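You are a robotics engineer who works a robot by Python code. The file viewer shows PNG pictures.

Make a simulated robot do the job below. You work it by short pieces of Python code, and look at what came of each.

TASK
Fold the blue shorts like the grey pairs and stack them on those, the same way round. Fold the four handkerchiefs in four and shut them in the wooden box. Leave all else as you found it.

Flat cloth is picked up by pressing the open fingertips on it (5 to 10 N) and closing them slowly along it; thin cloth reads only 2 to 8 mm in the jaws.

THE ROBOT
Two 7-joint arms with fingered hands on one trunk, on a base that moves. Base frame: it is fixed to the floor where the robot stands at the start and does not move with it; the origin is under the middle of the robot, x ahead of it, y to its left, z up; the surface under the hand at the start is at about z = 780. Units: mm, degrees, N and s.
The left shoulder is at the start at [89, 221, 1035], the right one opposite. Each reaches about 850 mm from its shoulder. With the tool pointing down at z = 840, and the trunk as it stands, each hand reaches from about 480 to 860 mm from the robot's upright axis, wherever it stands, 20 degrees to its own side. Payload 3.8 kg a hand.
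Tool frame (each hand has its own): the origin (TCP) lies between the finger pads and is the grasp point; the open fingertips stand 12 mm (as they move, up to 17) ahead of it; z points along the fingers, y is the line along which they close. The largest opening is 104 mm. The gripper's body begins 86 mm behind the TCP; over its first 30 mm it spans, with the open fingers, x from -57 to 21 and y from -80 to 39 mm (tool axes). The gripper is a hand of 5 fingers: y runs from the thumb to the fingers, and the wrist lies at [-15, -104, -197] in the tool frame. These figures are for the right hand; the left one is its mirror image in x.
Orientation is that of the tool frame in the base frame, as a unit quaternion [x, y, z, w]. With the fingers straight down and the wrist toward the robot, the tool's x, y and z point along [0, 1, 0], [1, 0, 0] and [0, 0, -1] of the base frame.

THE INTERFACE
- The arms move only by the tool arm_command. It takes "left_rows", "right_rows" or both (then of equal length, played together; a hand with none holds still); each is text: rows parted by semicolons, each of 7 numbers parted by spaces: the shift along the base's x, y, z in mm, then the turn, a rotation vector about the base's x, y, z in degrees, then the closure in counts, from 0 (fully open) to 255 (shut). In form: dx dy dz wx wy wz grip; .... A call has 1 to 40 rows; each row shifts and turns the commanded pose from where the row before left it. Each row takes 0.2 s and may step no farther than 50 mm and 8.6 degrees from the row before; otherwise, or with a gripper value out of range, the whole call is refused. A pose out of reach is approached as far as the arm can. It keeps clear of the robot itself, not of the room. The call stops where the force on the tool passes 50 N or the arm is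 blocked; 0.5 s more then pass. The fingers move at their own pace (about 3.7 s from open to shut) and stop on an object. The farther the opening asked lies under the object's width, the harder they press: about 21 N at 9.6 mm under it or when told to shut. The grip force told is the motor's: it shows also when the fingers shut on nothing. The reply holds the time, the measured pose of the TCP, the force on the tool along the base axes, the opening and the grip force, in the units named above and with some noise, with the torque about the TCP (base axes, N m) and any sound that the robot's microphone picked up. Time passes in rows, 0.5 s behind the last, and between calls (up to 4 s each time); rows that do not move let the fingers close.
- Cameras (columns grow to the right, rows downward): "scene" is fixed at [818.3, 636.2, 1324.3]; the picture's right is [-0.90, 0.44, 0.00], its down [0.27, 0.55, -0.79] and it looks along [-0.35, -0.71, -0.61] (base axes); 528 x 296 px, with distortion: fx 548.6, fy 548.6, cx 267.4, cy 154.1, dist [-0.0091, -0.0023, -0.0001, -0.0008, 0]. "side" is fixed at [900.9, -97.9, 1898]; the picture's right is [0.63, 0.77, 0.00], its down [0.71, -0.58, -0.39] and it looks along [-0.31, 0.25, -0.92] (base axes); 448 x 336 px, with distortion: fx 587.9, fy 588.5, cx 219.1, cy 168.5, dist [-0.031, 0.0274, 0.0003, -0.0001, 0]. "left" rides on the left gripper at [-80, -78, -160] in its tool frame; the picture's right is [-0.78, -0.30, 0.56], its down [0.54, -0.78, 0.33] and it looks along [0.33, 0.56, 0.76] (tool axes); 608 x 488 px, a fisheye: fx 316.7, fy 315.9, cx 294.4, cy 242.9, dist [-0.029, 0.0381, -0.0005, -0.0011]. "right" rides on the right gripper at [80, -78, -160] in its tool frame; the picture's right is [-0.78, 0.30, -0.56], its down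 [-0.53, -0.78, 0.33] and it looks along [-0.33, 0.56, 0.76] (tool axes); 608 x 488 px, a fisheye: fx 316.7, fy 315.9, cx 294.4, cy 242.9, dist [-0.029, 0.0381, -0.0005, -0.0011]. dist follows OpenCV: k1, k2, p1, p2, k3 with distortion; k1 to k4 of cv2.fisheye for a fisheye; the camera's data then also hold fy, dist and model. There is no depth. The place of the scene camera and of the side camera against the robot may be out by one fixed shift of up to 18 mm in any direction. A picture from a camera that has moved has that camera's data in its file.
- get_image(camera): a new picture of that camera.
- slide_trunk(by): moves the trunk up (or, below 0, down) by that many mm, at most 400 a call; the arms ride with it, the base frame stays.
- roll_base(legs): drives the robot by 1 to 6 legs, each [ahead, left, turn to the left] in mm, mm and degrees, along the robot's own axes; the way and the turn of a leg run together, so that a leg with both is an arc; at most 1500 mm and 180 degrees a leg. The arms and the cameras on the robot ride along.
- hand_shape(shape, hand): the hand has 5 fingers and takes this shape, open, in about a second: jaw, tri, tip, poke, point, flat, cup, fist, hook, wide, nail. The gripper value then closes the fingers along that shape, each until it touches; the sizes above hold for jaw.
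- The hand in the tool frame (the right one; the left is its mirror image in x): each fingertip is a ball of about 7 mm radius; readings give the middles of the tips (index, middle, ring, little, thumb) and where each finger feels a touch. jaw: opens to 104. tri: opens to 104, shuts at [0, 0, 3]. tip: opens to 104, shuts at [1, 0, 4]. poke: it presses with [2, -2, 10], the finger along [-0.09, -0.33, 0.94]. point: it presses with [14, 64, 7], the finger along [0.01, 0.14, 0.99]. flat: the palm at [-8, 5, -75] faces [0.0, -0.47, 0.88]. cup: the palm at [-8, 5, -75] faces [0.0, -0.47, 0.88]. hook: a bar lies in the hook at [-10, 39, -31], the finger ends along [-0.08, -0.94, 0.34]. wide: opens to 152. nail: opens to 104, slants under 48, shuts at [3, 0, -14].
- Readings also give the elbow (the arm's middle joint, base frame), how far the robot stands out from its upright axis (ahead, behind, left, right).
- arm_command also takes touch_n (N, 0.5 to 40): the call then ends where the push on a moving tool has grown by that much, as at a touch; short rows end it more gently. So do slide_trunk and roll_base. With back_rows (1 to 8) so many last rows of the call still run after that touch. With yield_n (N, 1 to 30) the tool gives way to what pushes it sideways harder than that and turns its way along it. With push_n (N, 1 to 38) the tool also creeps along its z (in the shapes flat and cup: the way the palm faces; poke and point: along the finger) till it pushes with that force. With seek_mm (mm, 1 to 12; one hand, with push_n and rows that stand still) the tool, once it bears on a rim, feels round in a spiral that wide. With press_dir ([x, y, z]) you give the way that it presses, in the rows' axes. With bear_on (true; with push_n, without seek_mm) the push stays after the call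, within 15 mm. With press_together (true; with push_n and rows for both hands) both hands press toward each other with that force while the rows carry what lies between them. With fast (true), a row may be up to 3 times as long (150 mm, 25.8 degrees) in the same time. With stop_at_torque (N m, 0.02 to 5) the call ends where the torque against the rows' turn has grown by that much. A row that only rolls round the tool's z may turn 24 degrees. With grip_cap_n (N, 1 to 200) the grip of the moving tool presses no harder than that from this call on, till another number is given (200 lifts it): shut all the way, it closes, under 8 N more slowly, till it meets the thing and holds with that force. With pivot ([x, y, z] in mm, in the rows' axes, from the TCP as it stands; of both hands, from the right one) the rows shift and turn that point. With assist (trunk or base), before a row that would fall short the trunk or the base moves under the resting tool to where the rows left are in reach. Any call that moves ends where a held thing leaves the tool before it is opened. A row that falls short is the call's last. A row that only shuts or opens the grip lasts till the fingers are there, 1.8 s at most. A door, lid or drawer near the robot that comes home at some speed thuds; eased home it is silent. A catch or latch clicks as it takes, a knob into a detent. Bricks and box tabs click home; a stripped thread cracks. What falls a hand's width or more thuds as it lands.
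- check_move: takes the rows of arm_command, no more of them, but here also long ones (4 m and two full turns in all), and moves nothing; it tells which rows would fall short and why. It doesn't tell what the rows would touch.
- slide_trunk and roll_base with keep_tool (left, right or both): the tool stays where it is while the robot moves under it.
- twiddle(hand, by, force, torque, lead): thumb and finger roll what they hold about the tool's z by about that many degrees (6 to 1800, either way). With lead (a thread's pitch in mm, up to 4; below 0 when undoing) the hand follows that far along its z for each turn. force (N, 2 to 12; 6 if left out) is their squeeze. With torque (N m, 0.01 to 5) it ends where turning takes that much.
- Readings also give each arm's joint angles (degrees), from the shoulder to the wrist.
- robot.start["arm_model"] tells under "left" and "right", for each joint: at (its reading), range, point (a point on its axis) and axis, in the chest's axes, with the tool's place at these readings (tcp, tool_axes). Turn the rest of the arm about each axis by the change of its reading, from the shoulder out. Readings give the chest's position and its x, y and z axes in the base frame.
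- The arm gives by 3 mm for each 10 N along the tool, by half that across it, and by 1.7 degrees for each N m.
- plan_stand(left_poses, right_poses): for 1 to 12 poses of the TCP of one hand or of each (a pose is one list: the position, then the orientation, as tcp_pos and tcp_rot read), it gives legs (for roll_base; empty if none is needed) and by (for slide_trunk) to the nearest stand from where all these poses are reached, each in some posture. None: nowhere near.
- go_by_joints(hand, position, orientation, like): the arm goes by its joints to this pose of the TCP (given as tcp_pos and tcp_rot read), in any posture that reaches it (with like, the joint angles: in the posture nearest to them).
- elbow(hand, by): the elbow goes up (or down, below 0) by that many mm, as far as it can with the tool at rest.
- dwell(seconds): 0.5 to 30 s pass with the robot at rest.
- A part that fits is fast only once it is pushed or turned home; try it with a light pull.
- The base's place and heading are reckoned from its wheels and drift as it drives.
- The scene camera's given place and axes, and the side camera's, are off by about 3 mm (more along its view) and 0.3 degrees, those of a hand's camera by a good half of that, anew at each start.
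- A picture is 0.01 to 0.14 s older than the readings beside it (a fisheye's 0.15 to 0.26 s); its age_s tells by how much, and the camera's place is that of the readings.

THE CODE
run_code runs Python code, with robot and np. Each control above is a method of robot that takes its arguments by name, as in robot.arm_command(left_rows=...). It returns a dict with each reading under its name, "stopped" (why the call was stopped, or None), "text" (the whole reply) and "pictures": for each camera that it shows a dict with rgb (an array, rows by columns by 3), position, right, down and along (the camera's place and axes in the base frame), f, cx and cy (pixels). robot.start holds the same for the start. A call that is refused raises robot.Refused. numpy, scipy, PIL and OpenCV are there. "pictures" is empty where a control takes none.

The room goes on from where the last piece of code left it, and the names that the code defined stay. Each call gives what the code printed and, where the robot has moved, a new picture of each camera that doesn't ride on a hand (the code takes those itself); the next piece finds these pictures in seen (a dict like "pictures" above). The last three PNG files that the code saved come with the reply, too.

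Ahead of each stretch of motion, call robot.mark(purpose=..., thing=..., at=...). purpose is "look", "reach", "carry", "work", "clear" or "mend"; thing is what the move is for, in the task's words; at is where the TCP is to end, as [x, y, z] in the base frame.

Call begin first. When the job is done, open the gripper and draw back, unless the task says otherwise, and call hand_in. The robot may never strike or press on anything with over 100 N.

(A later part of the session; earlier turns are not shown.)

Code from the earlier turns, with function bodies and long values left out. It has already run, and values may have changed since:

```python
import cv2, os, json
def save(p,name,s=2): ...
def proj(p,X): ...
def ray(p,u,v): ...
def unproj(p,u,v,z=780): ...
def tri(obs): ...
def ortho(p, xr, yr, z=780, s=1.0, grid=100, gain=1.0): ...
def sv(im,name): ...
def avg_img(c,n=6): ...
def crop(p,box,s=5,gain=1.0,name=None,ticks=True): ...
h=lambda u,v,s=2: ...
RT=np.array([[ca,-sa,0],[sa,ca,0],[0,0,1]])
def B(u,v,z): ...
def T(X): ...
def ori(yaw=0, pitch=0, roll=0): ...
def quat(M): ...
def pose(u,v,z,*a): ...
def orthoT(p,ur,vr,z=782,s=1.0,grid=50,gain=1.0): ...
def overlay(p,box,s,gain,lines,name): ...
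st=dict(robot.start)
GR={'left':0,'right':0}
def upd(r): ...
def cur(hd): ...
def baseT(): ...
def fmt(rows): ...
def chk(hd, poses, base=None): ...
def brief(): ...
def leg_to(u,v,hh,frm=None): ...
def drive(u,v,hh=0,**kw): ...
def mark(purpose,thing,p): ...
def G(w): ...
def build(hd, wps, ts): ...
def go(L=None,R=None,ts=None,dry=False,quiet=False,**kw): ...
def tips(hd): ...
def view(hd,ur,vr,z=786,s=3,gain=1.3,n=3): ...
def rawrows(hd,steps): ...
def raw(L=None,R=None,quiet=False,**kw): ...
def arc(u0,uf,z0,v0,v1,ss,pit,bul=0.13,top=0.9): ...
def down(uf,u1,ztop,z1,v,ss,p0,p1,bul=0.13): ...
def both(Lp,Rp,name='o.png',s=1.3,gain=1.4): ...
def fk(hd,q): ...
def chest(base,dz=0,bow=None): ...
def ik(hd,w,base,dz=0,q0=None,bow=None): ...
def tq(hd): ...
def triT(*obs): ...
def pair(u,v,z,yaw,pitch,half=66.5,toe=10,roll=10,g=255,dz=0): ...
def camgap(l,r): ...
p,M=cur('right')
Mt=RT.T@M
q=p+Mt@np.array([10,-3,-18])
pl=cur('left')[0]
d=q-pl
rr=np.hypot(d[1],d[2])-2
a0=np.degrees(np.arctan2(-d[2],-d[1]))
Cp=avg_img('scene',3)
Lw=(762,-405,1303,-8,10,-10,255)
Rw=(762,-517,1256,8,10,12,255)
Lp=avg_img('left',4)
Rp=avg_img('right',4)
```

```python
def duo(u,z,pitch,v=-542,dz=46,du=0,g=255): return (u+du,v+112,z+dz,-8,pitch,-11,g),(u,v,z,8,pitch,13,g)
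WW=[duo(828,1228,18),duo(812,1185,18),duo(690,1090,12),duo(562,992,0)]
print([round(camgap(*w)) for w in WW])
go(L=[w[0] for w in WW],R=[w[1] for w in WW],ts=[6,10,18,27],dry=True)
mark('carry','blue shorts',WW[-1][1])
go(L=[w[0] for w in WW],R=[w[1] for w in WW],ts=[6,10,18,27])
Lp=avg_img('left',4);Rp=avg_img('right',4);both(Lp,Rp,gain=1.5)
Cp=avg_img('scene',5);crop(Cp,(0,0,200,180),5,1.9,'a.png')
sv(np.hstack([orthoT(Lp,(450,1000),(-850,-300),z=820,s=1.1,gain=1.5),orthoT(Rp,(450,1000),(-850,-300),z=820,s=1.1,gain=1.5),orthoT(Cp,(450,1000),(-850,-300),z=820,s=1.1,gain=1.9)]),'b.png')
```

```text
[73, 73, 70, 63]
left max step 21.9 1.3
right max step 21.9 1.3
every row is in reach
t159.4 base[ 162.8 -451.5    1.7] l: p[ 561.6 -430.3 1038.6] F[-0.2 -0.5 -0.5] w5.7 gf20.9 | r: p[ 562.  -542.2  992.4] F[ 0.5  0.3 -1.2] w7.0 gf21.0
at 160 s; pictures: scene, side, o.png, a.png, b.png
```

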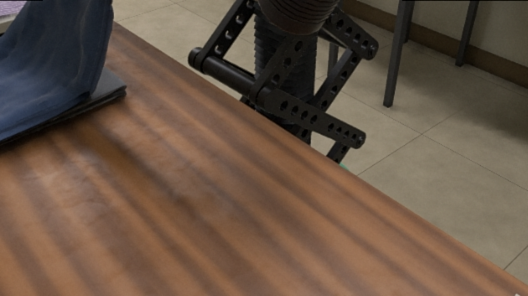

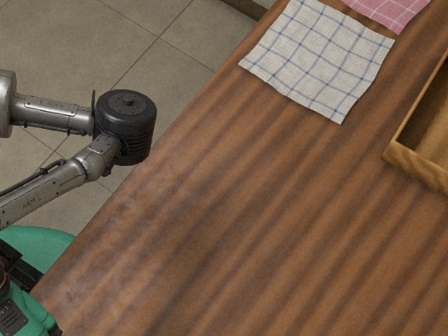

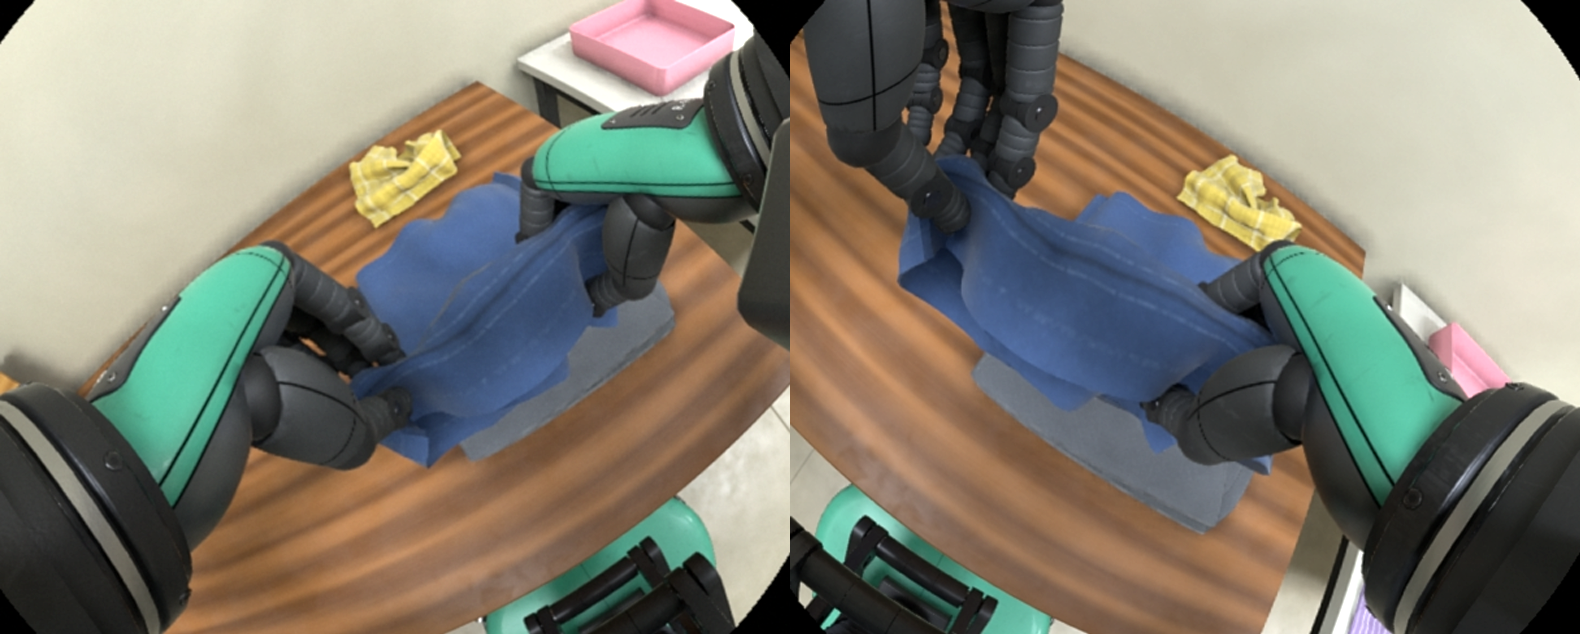

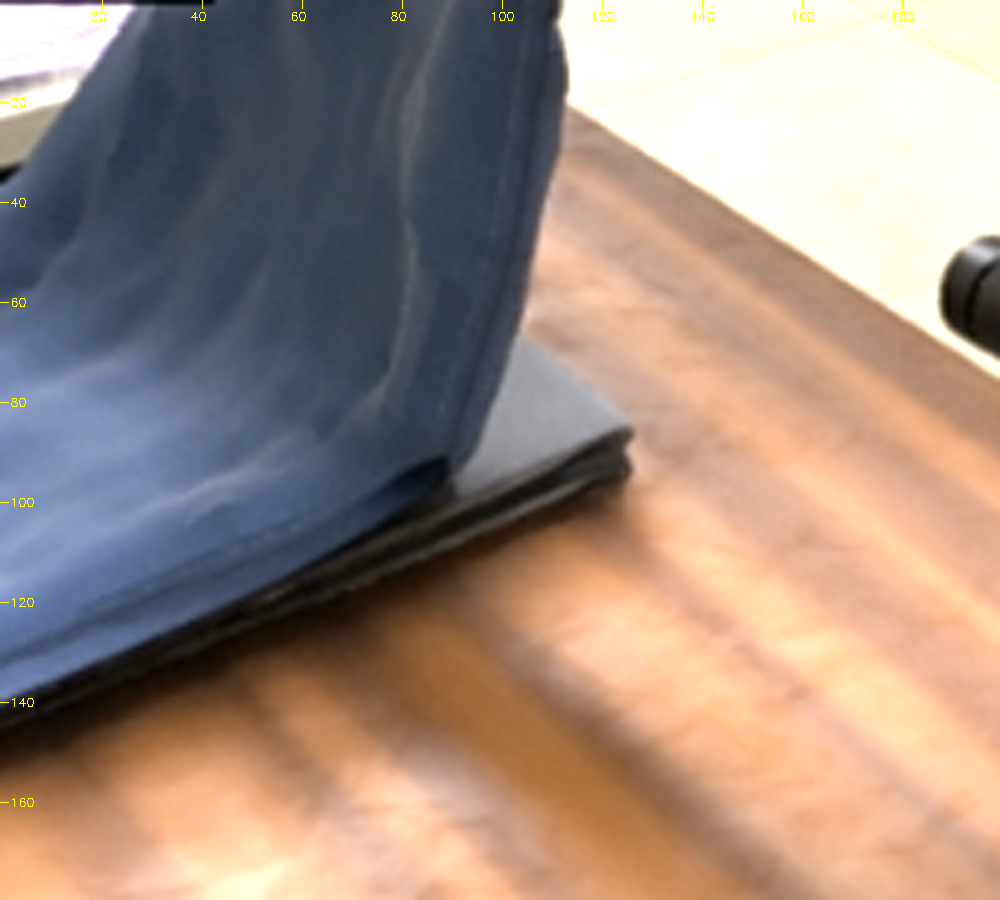

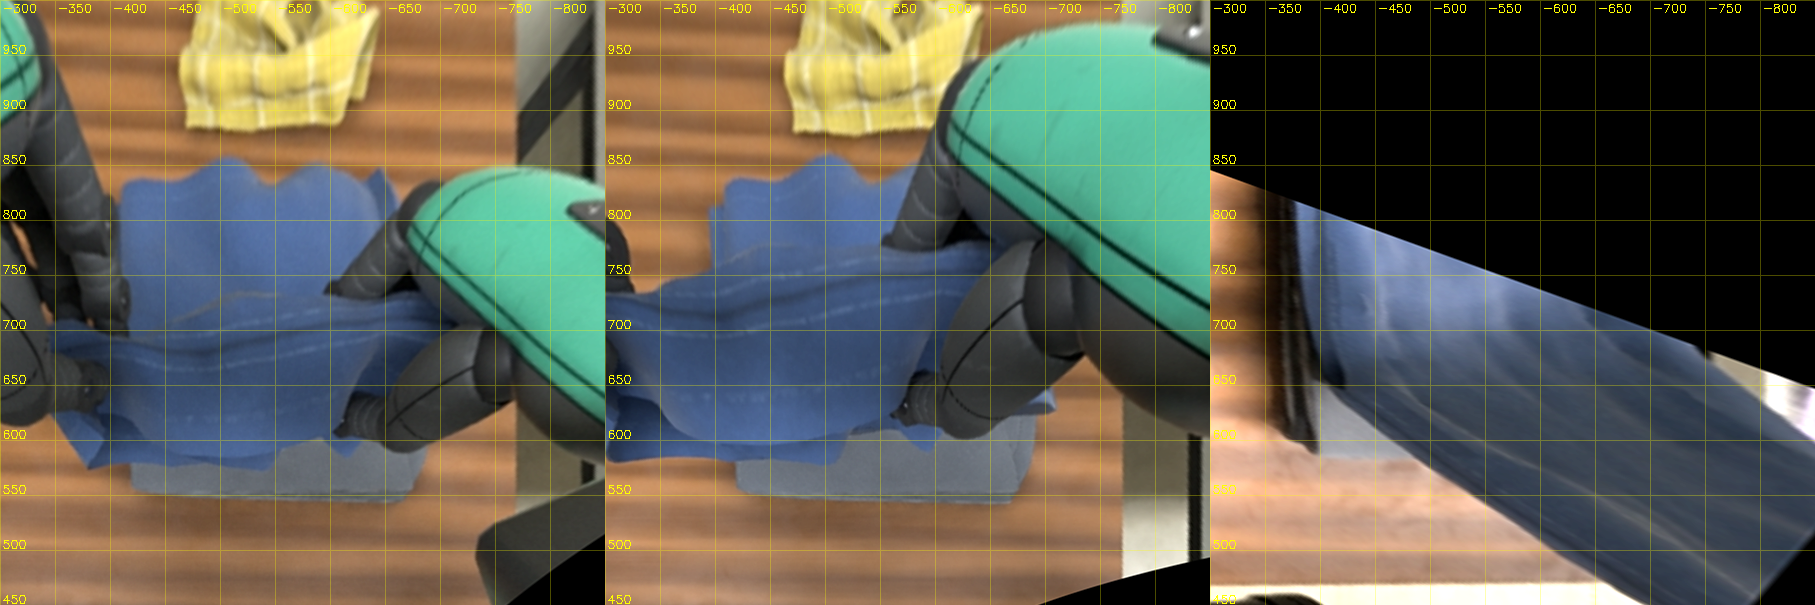

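```python
Lw=(503,-436,1016,-8,-10,-13,255);Rw=(490,-553,998,8,-10,15,255)
print(camgap(Lw,Rw))
mark('carry','blue shorts',Rw)
go(L=Lw,R=Rw,ts=9)
Lp=avg_img('left',4);Rp=avg_img('right',4);both(Lp,Rp,gain=1.5)
Cp=avg_img('scene',5);crop(Cp,(0,0,200,180),5,1.9,'a.png')
sv(np.hstack([orthoT(Lp,(450,1000),(-850,-300),z=820,s=1.1,gain=1.5),orthoT(Rp,(450,1000),(-850,-300),z=820,s=1.1,gain=1.5),orthoT(Cp,(450,1000),(-850,-300),z=820,s=1.1,gain=1.9)]),'b.png')
```

```text
56.7096333039649
Traceback (most recent call last):
  File "code50", line 5, in <module>
    go(L=Lw,R=Rw,ts=9)
    ~~^^^^^^^^^^^^^^^^
  File "code9", line 32, in go
    raise RuntimeError(c)
RuntimeError: right hand would fall short: row 2, 3, 4, 5, 6, 7, 9 (row 2: joint 4 at its end (1 is at the shoulder); short by 10.0 mm and 1.0 degrees; the last pose is in reach with the trunk moved by -100.0 mm; with assist the robot looks for a place from which the rows are in reach)
left fingertips at the last pose, as now bent (base frame): [[609.0, -301.0, 1012.0], [605.0, -283.0, 1008.0], [603.0, -267.0, 1009.0], [599.0, -250.0, 1017.0], [591.0, -296.0, 1016.0]]
right fingertips at the last pose, as now bent (base frame): [[623.0, -400.0, 993.0], [626.0, -417.0, 989.0], [628.0, -434.0, 989.0], [638.0, -449.0, 997.0], [609.0, -410.0, 998.0]]
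at 160 s; pictures: scene, side
```

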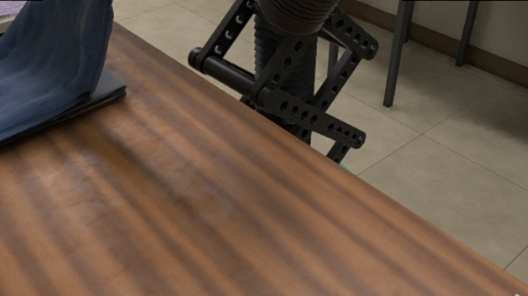

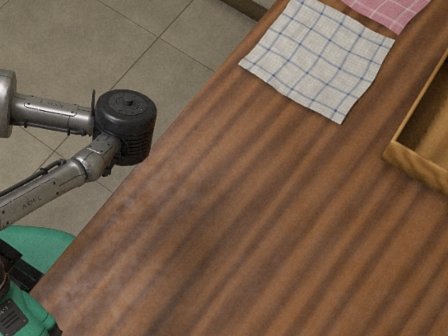

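```python
Lw=(568,-431,1018,-8,0,-14,255);Rw=(563,-549,1001,8,-1,15,255)
print(camgap(Lw,Rw))
mark('carry','blue shorts',(500,-549,1001))
go(L=Lw,R=Rw,ts=3)
r=drive(103,-453,1.7)
Lp=avg_img('left',4);Rp=avg_img('right',4);both(Lp,Rp,gain=1.5)
Cp=avg_img('scene',5);crop(Cp,(0,0,200,180),5,1.9,'a.png')
sv(np.hstack([orthoT(Lp,(450,1000),(-850,-300),z=820,s=1.1,gain=1.5),orthoT(Rp,(450,1000),(-850,-300),z=820,s=1.1,gain=1.5),orthoT(Cp,(450,1000),(-850,-300),z=820,s=1.1,gain=1.9)]),'b.png')
```

```text
66.9551004776797
t160.6 base[ 162.8 -451.5    1.7] l: p[ 568.4 -430.  1018.1] F[-0.2 -1.1  0.6] w5.7 gf20.9 | r: p[ 562.3 -548.5 1001.1] F[ 0.3  1.1 -1.7] w7.0 gf20.8  
t162.3 base[ 107.  -449.3    1.5] l: p[ 509.9 -432.1 1017.4] F[-0.5 -1.3  0.3] w5.7 gf20.6 | r: p[ 503.8 -550.7 1000.4] F[ 0.3  1.1 -1.5] w7.0 gf21.2
at 163 s; pictures: scene, side, o.png, a.png, b.png
```

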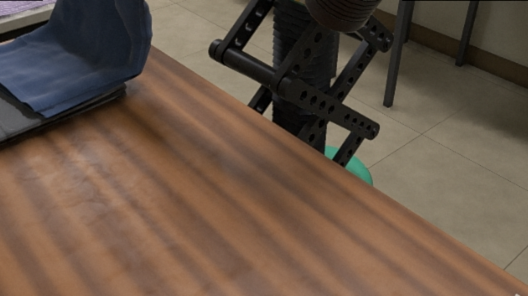

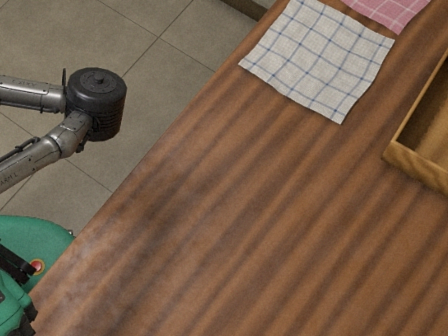

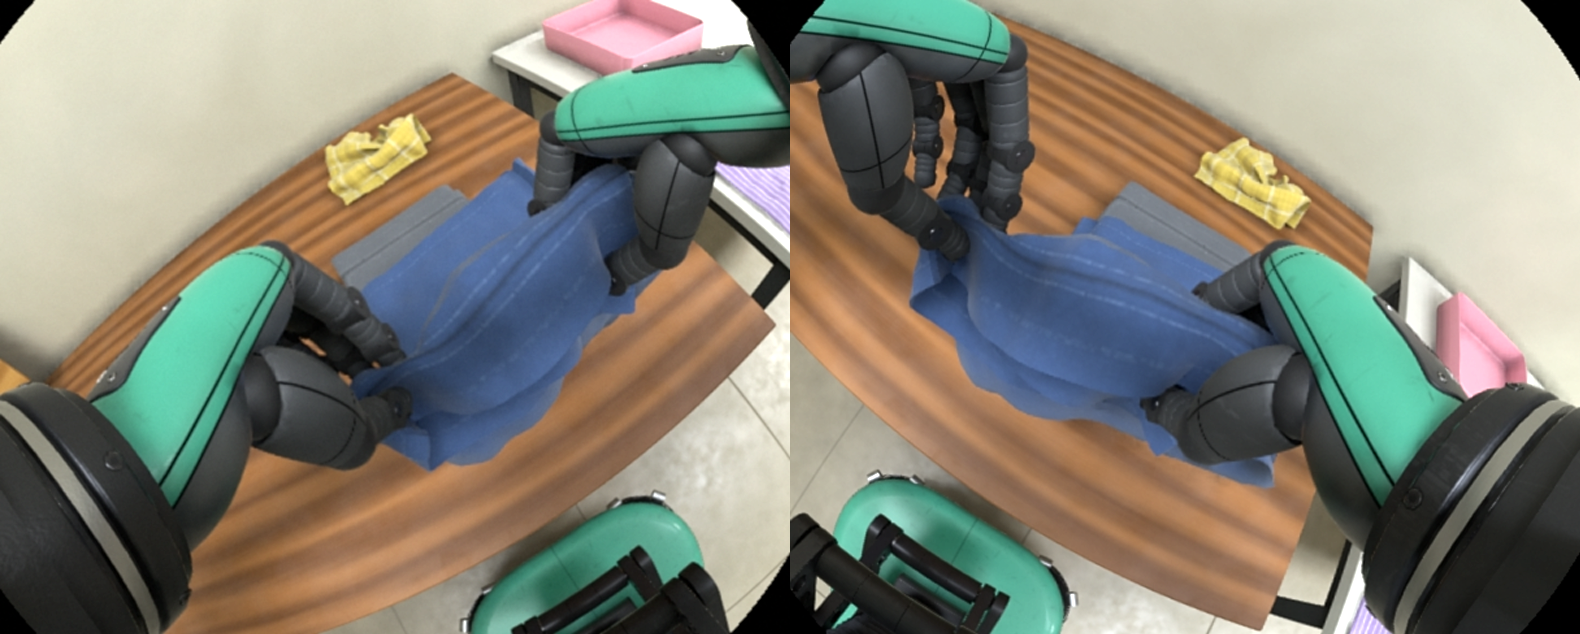

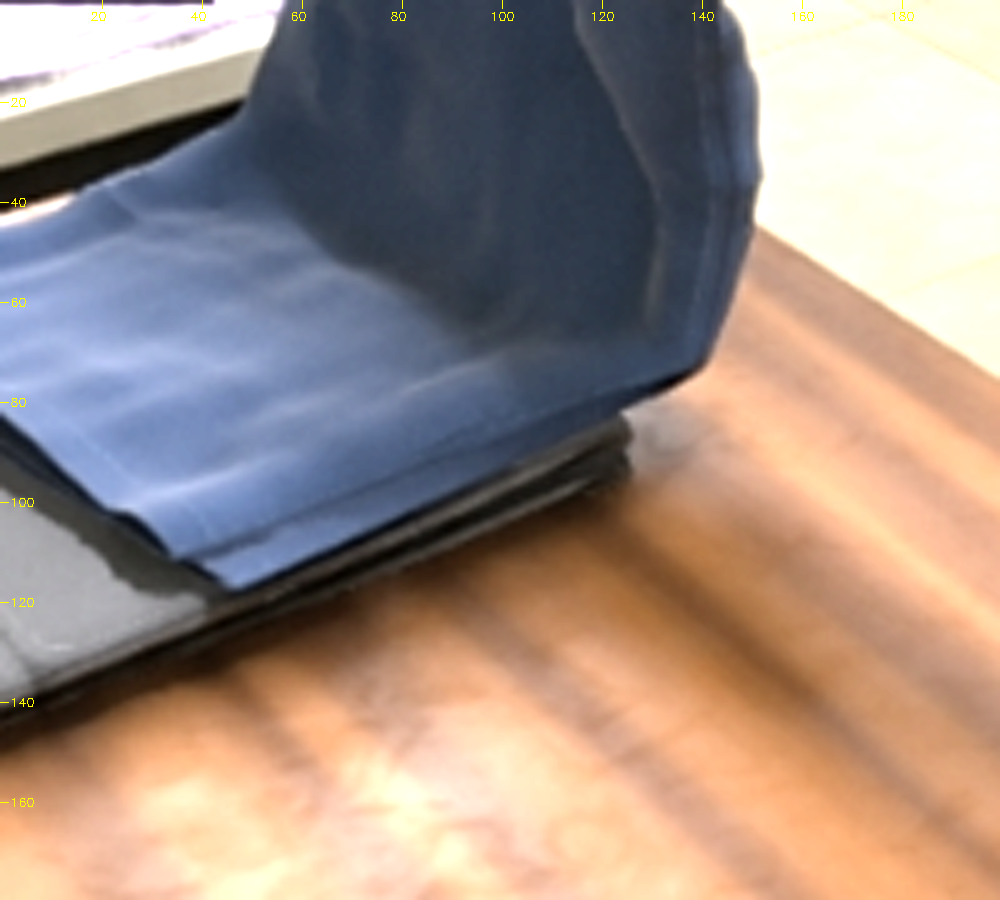

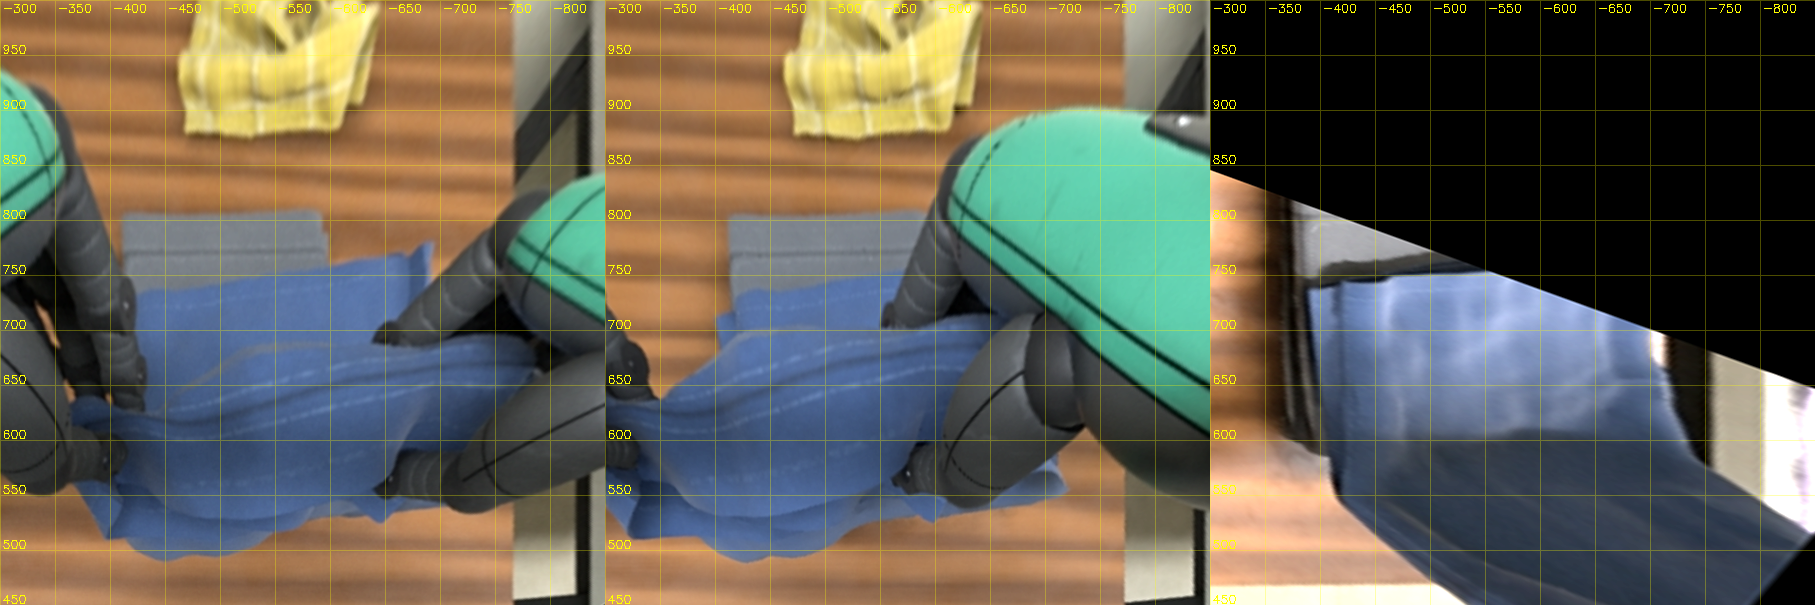

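```python
Lw=[(570,-432,1003,-8,-6,-14,255),(665,-433,945,-5,-18,-15,255),(726,-433,872,-2,-27,-16,255),(740,-433,846,-2,-28,-16,255)]
Rw=[(553,-549,976,8,-6,15,255),(630,-547,925,5,-20,15,255),(684,-545,868,2,-32,16,255),(697,-545,846,2,-35,16,255)]
print([(round(camgap(l,r_)),round(np.linalg.norm(np.array(l[:3])-r_[:3]))) for l,r_ in zip(Lw,Rw)])
go(L=Lw,R=Rw,ts=[5,11,16,19],dry=True)
mark('work','blue shorts',Rw[-1])
go(L=Lw,R=Rw,ts=[5,11,16,19])
Lp=avg_img('left',4);Rp=avg_img('right',4);both(Lp,Rp,gain=1.5)
Cp=avg_img('scene',5);crop(Cp,(0,0,200,180),5,1.9,'a.png')
sv(np.hstack([orthoT(Lp,(450,1000),(-850,-300),z=830,s=1.1,gain=1.5),orthoT(Rp,(450,1000),(-850,-300),z=830,s=1.1,gain=1.5),orthoT(Cp,(450,1000),(-850,-300),z=830,s=1.1,gain=1.9)]),'b.png')
```

```text
[(67, 121), (57, 121), (52, 120), (49, 120)]
left max step 21.1 2.1
right max step 17.4 2.5
every row is in reach
t167.0 base[ 107.  -449.3    1.5] l: p[ 739.2 -432.8  846.7] F[-0.9 -0.8  0.8] w5.7 gf21.0 | r: p[ 696.1 -544.7  846.5] F[ 0.3 -0.3  0.1] w6.5 gf20.8
at 167 s; pictures: scene, side, o.png, a.png, b.png
```

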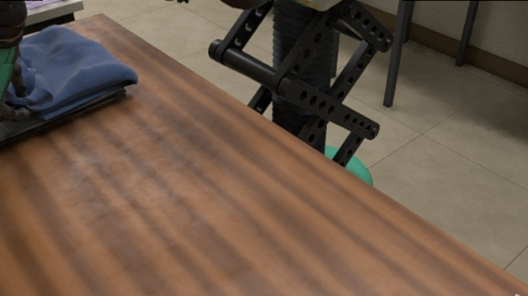

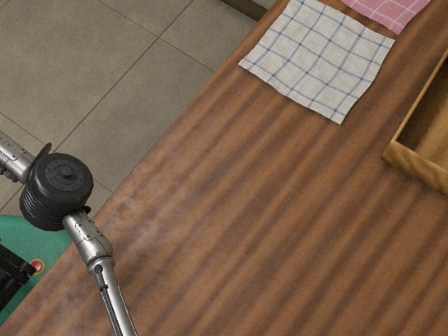

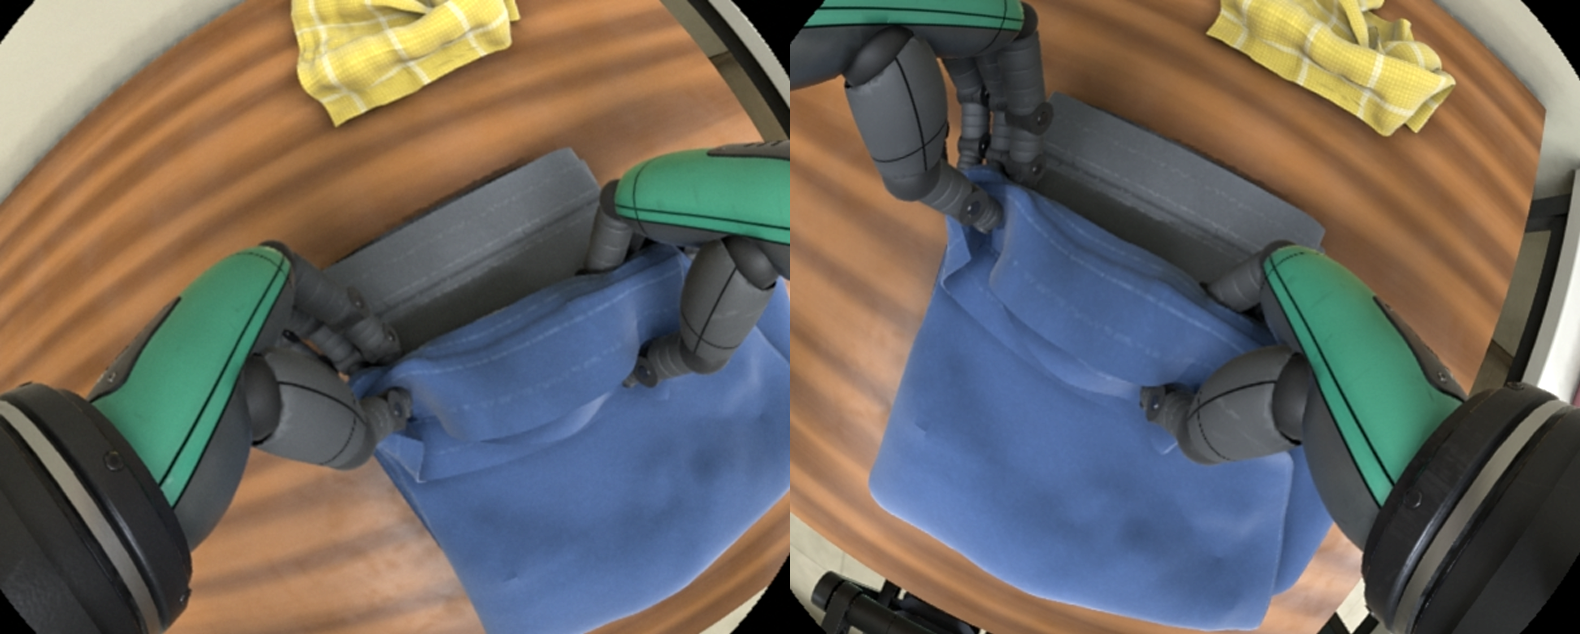

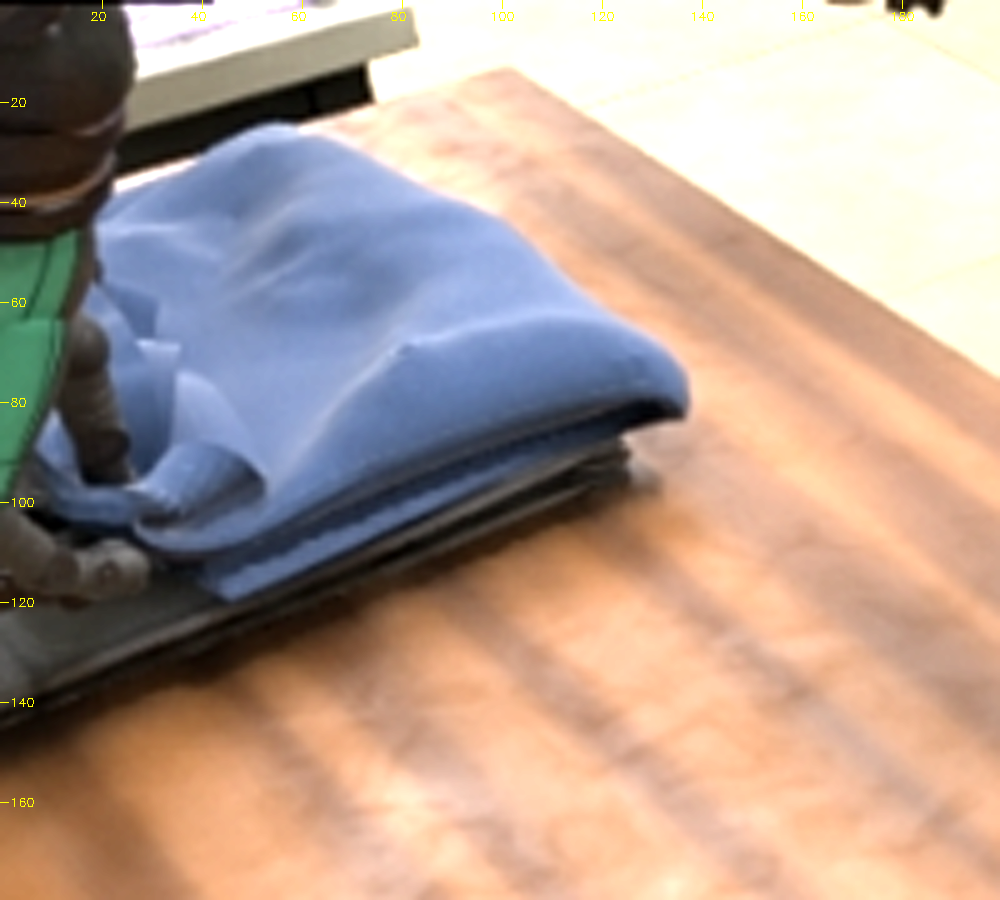

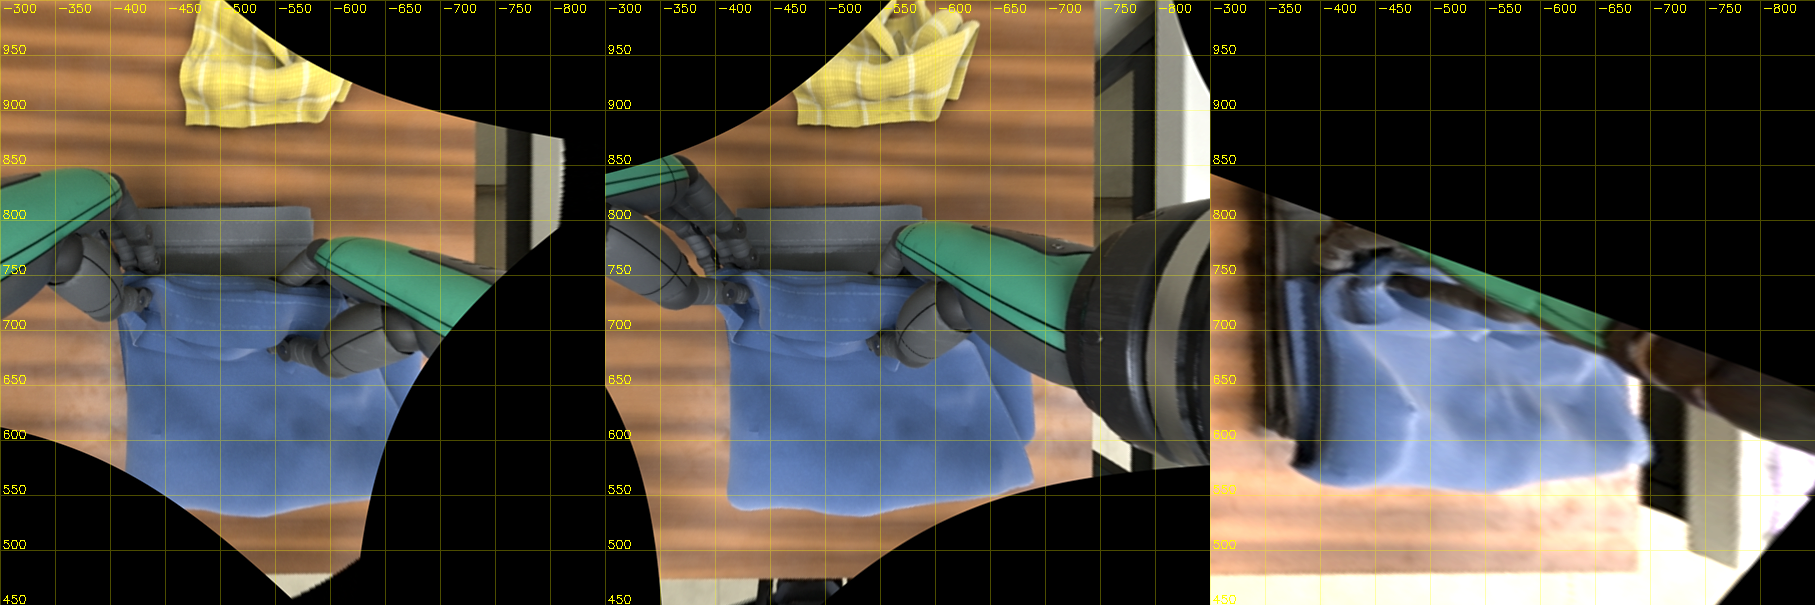

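```python
g=G(70)
Lw=[(741,-432,848,-2,-28,-16,G(18)),(752,-425,866,-4,-18,-16,g)]
Rw=[(698,-546,848,2,-35,16,G(18)),(718,-556,868,4,-25,16,g)]
print([(round(camgap(l,r_))) for l,r_ in zip(Lw,Rw)])
mark('clear','blue shorts',Rw[-1])
go(L=Lw,R=Rw,ts=[3,13])
Lp=avg_img('left',4);Rp=avg_img('right',4);both(Lp,Rp,gain=1.5)
Cp=avg_img('scene',5);crop(Cp,(0,0,200,180),5,1.9,'a.png')
sv(np.hstack([orthoT(Lp,(500,900),(-750,-350),z=830,s=1.9,gain=1.7),orthoT(Rp,(500,900),(-750,-350),z=830,s=1.9,gain=1.7)]),'b.png')
```

```text
[51, 68]
t170.2 base[ 107.  -449.3    1.5] l: p[ 752.3 -425.6  866.1] F[-0.7 -1.1  0.3] w71.6 gf0.1 | r: p[ 717.9 -556.4  868.3] F[ 0.3 -0.2  0.2] w70.7 gf0.2
at 179 s; pictures: scene, side, o.png, a.png, b.png
```

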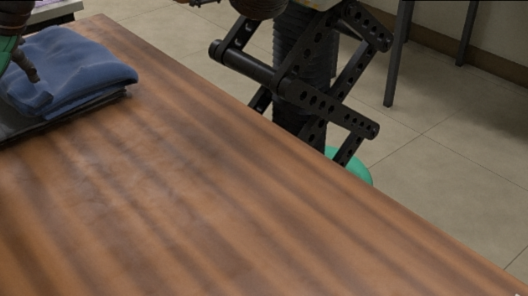

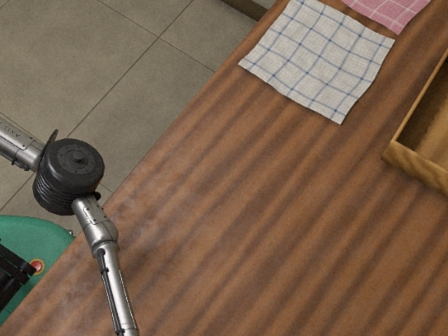

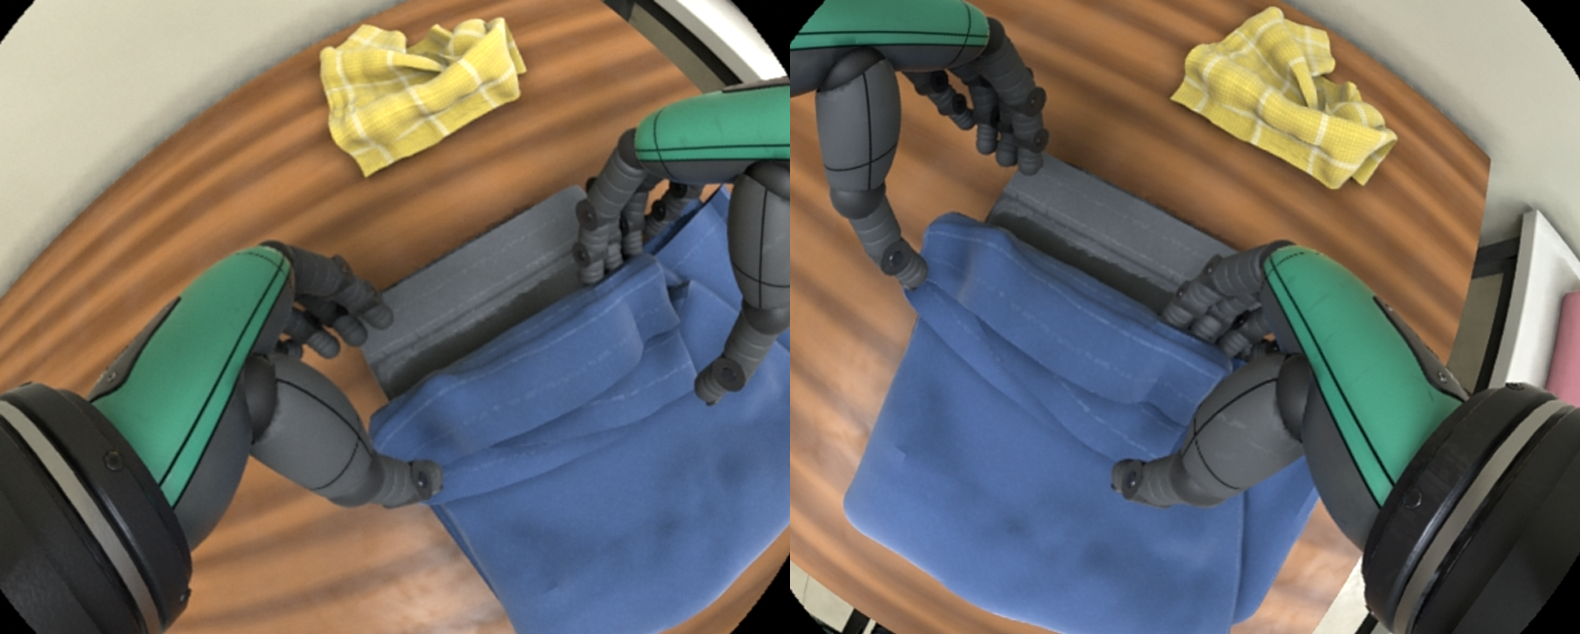

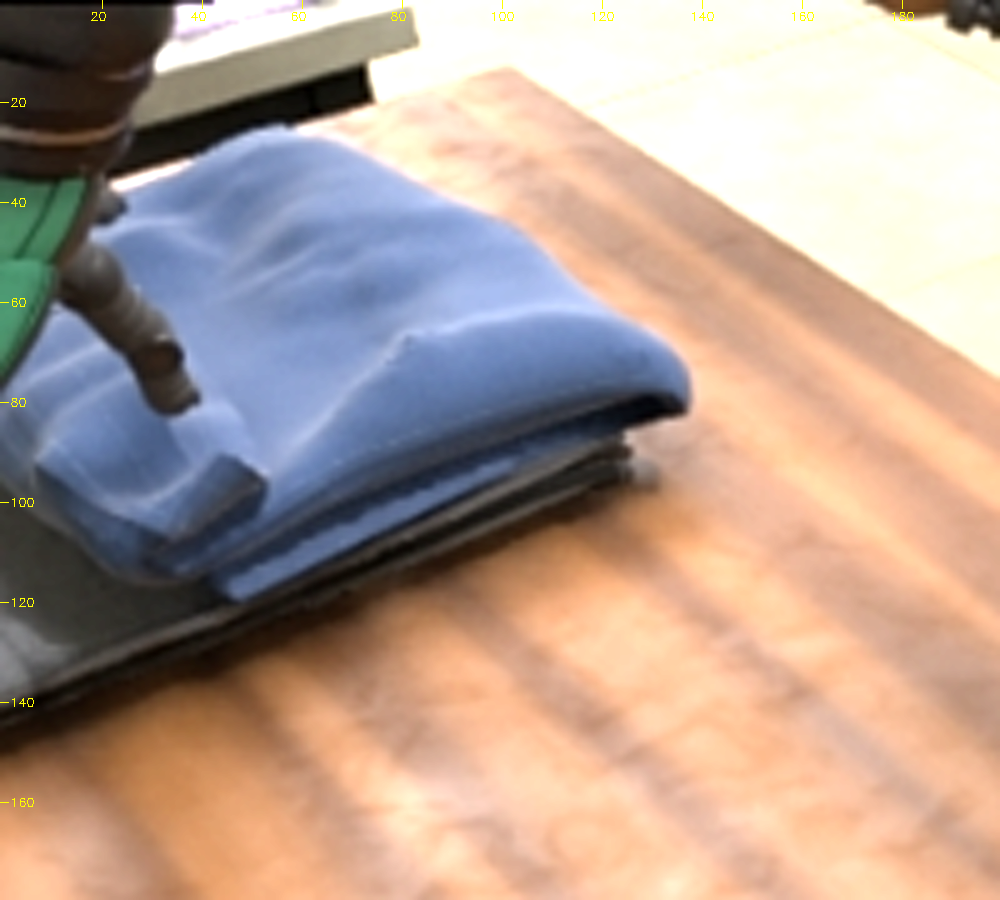

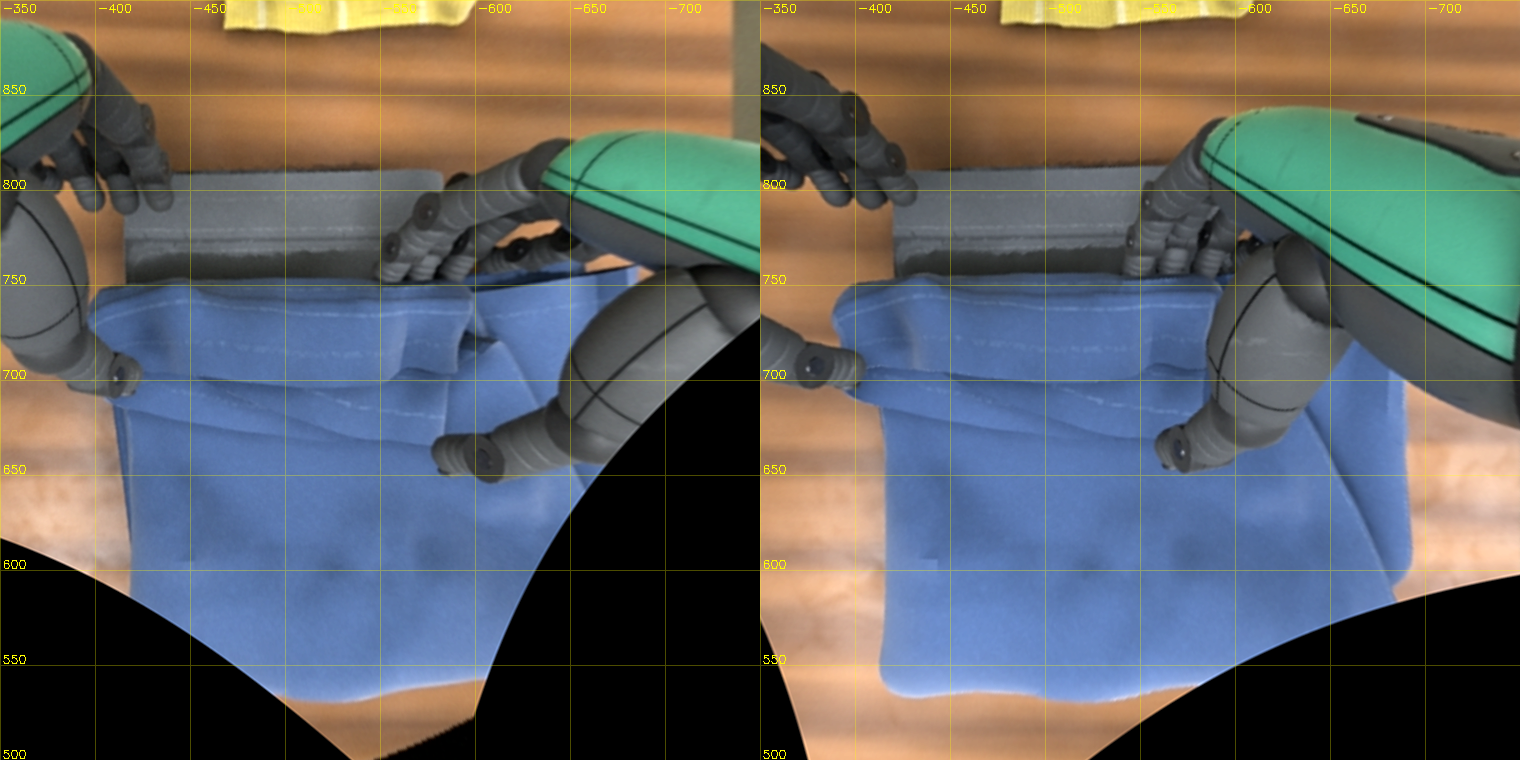

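```python
Lp=avg_img('left',8);Rp=avg_img('right',8)
def stereo(Lp,Rp,ur,vr,zs,win=21,s=2):
    sc=[]
    for z in zs:
        a=orthoT(Lp,ur,vr,z,s,grid=0).astype(np.float32).mean(2); b=orthoT(Rp,ur,vr,z,s,grid=0).astype(np.float32).mean(2)
        a-=cv2.GaussianBlur(a,(0,0),6); b-=cv2.GaussianBlur(b,(0,0),6)
        f=lambda x:cv2.boxFilter(x,-1,(win*s,win*s))
        sc.append(f(a*b)/np.sqrt(f(a*a)*f(b*b)+1e-3))
    sc=np.array(sc); return np.array(zs)[sc.argmax(0)],sc.max(0)
Z,Q=stereo(Lp,Rp,(560,820),(-620,-400),np.arange(795,875,2.))
print('v   ',list(range(-420,-601,-20)))
for u in range(800,579,-20): print(u,[('%d'%Z[(820-u)*2,(-400-v)*2] if Q[(820-u)*2,(-400-v)*2]>0.6 else '  -') for v in range(-420,-601,-20)])
sv(np.hstack([crop(Lp,(270,170,600,420),2.6,2.0),crop(Rp,(60,140,360,390),2.6,2.0)]),'a.png')
```

```text
v    [-420, -440, -460, -480, -500, -520, -540, -560, -580, -600]
800 ['  -', '  -', '869', '871', '873', '873', '867', '  -', '  -', '  -']
780 ['  -', '  -', '849', '851', '853', '869', '  -', '  -', '  -', '  -']
760 ['  -', '  -', '871', '865', '871', '873', '  -', '  -', '  -', '  -']
740 ['  -', '  -', '  -', '873', '873', '  -', '  -', '  -', '  -', '  -']
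720 ['  -', '859', '  -', '  -', '  -', '  -', '  -', '  -', '  -', '  -']
700 ['  -', '857', '847', '873', '873', '  -', '  -', '  -', '  -', '  -']
680 ['  -', '815', '825', '855', '835', '835', '873', '  -', '  -', '  -']
660 ['  -', '795', '795', '823', '829', '829', '837', '  -', '  -', '  -']
640 ['  -', '  -', '  -', '  -', '831', '831', '  -', '  -', '  -', '  -']
620 ['833', '853', '857', '839', '831', '833', '835', '835', '829', '827']
600 ['  -', '  -', '  -', '845', '839', '839', '839', '839', '841', '  -']
580 ['  -', '  -', '  -', '845', '873', '843', '843', '843', '857', '  -']
at 179 s; pictures: a.png
```

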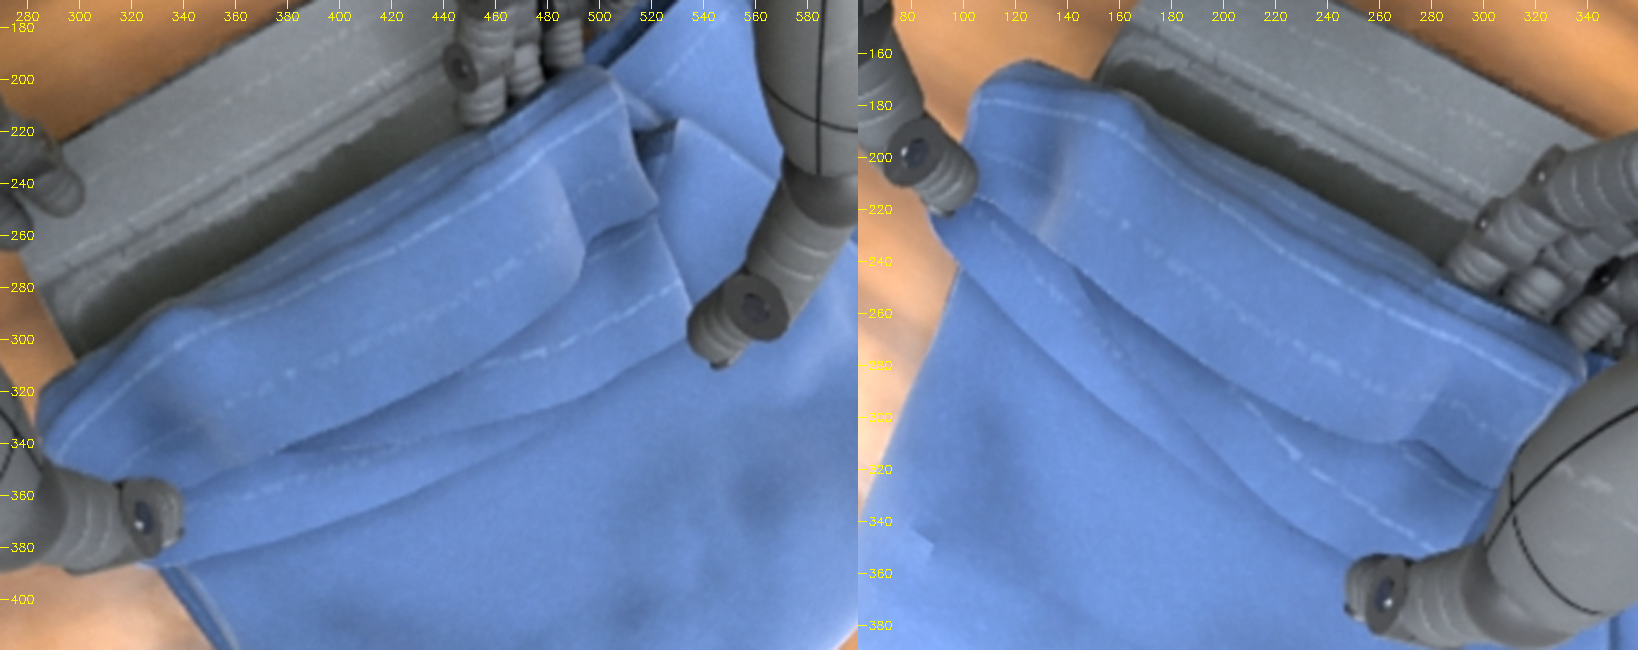

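```python
def at_tip(hd,i,X,yaw,pitch,roll,g,off=None):
    o=np.array(st[hd+'_fingertips'][i]) if off is None else np.array(off)
    return (*(np.array(X,float)-RT.T@ori(yaw,pitch,roll)@o),yaw,pitch,roll,g)
g=GR['left']
LT=lambda u,z,p=20: at_tip('left',4,(u,-438,z),-10,p,-13,g)
RT_=lambda u,z,p=20: at_tip('right',4,(u,-556,z),10,p,13,g)
Lw=[LT(675,872,0),LT(658,850),LT(664,838),LT(724,838)]
Rw=[RT_(658,872,-2),RT_(644,848),RT_(650,836),RT_(710,837)]
print([round(camgap(l,r_)) for l,r_ in zip(Lw,Rw)])
mark('work','blue shorts',Rw[-1])
go(L=Lw,R=Rw,ts=[4,8,10,18])
Lp=avg_img('left',4);Rp=avg_img('right',4);both(Lp,Rp,gain=1.6)
Cp=avg_img('scene',5);crop(Cp,(0,0,200,180),5,1.9,'a.png')
```

```text
[49, 71, 71, 71]
t183.9 base[ 107.  -449.3    1.5] l: p[ 763.  -443.4  855.7] F[-0.7  0.2 -0.6] w71.8 gf0.1 | r: p[ 749.5 -549.9  853.5] F[-0.8  0.2  0.6] w71.0 gf0.1
at 184 s; pictures: scene, side, o.png, a.png
```

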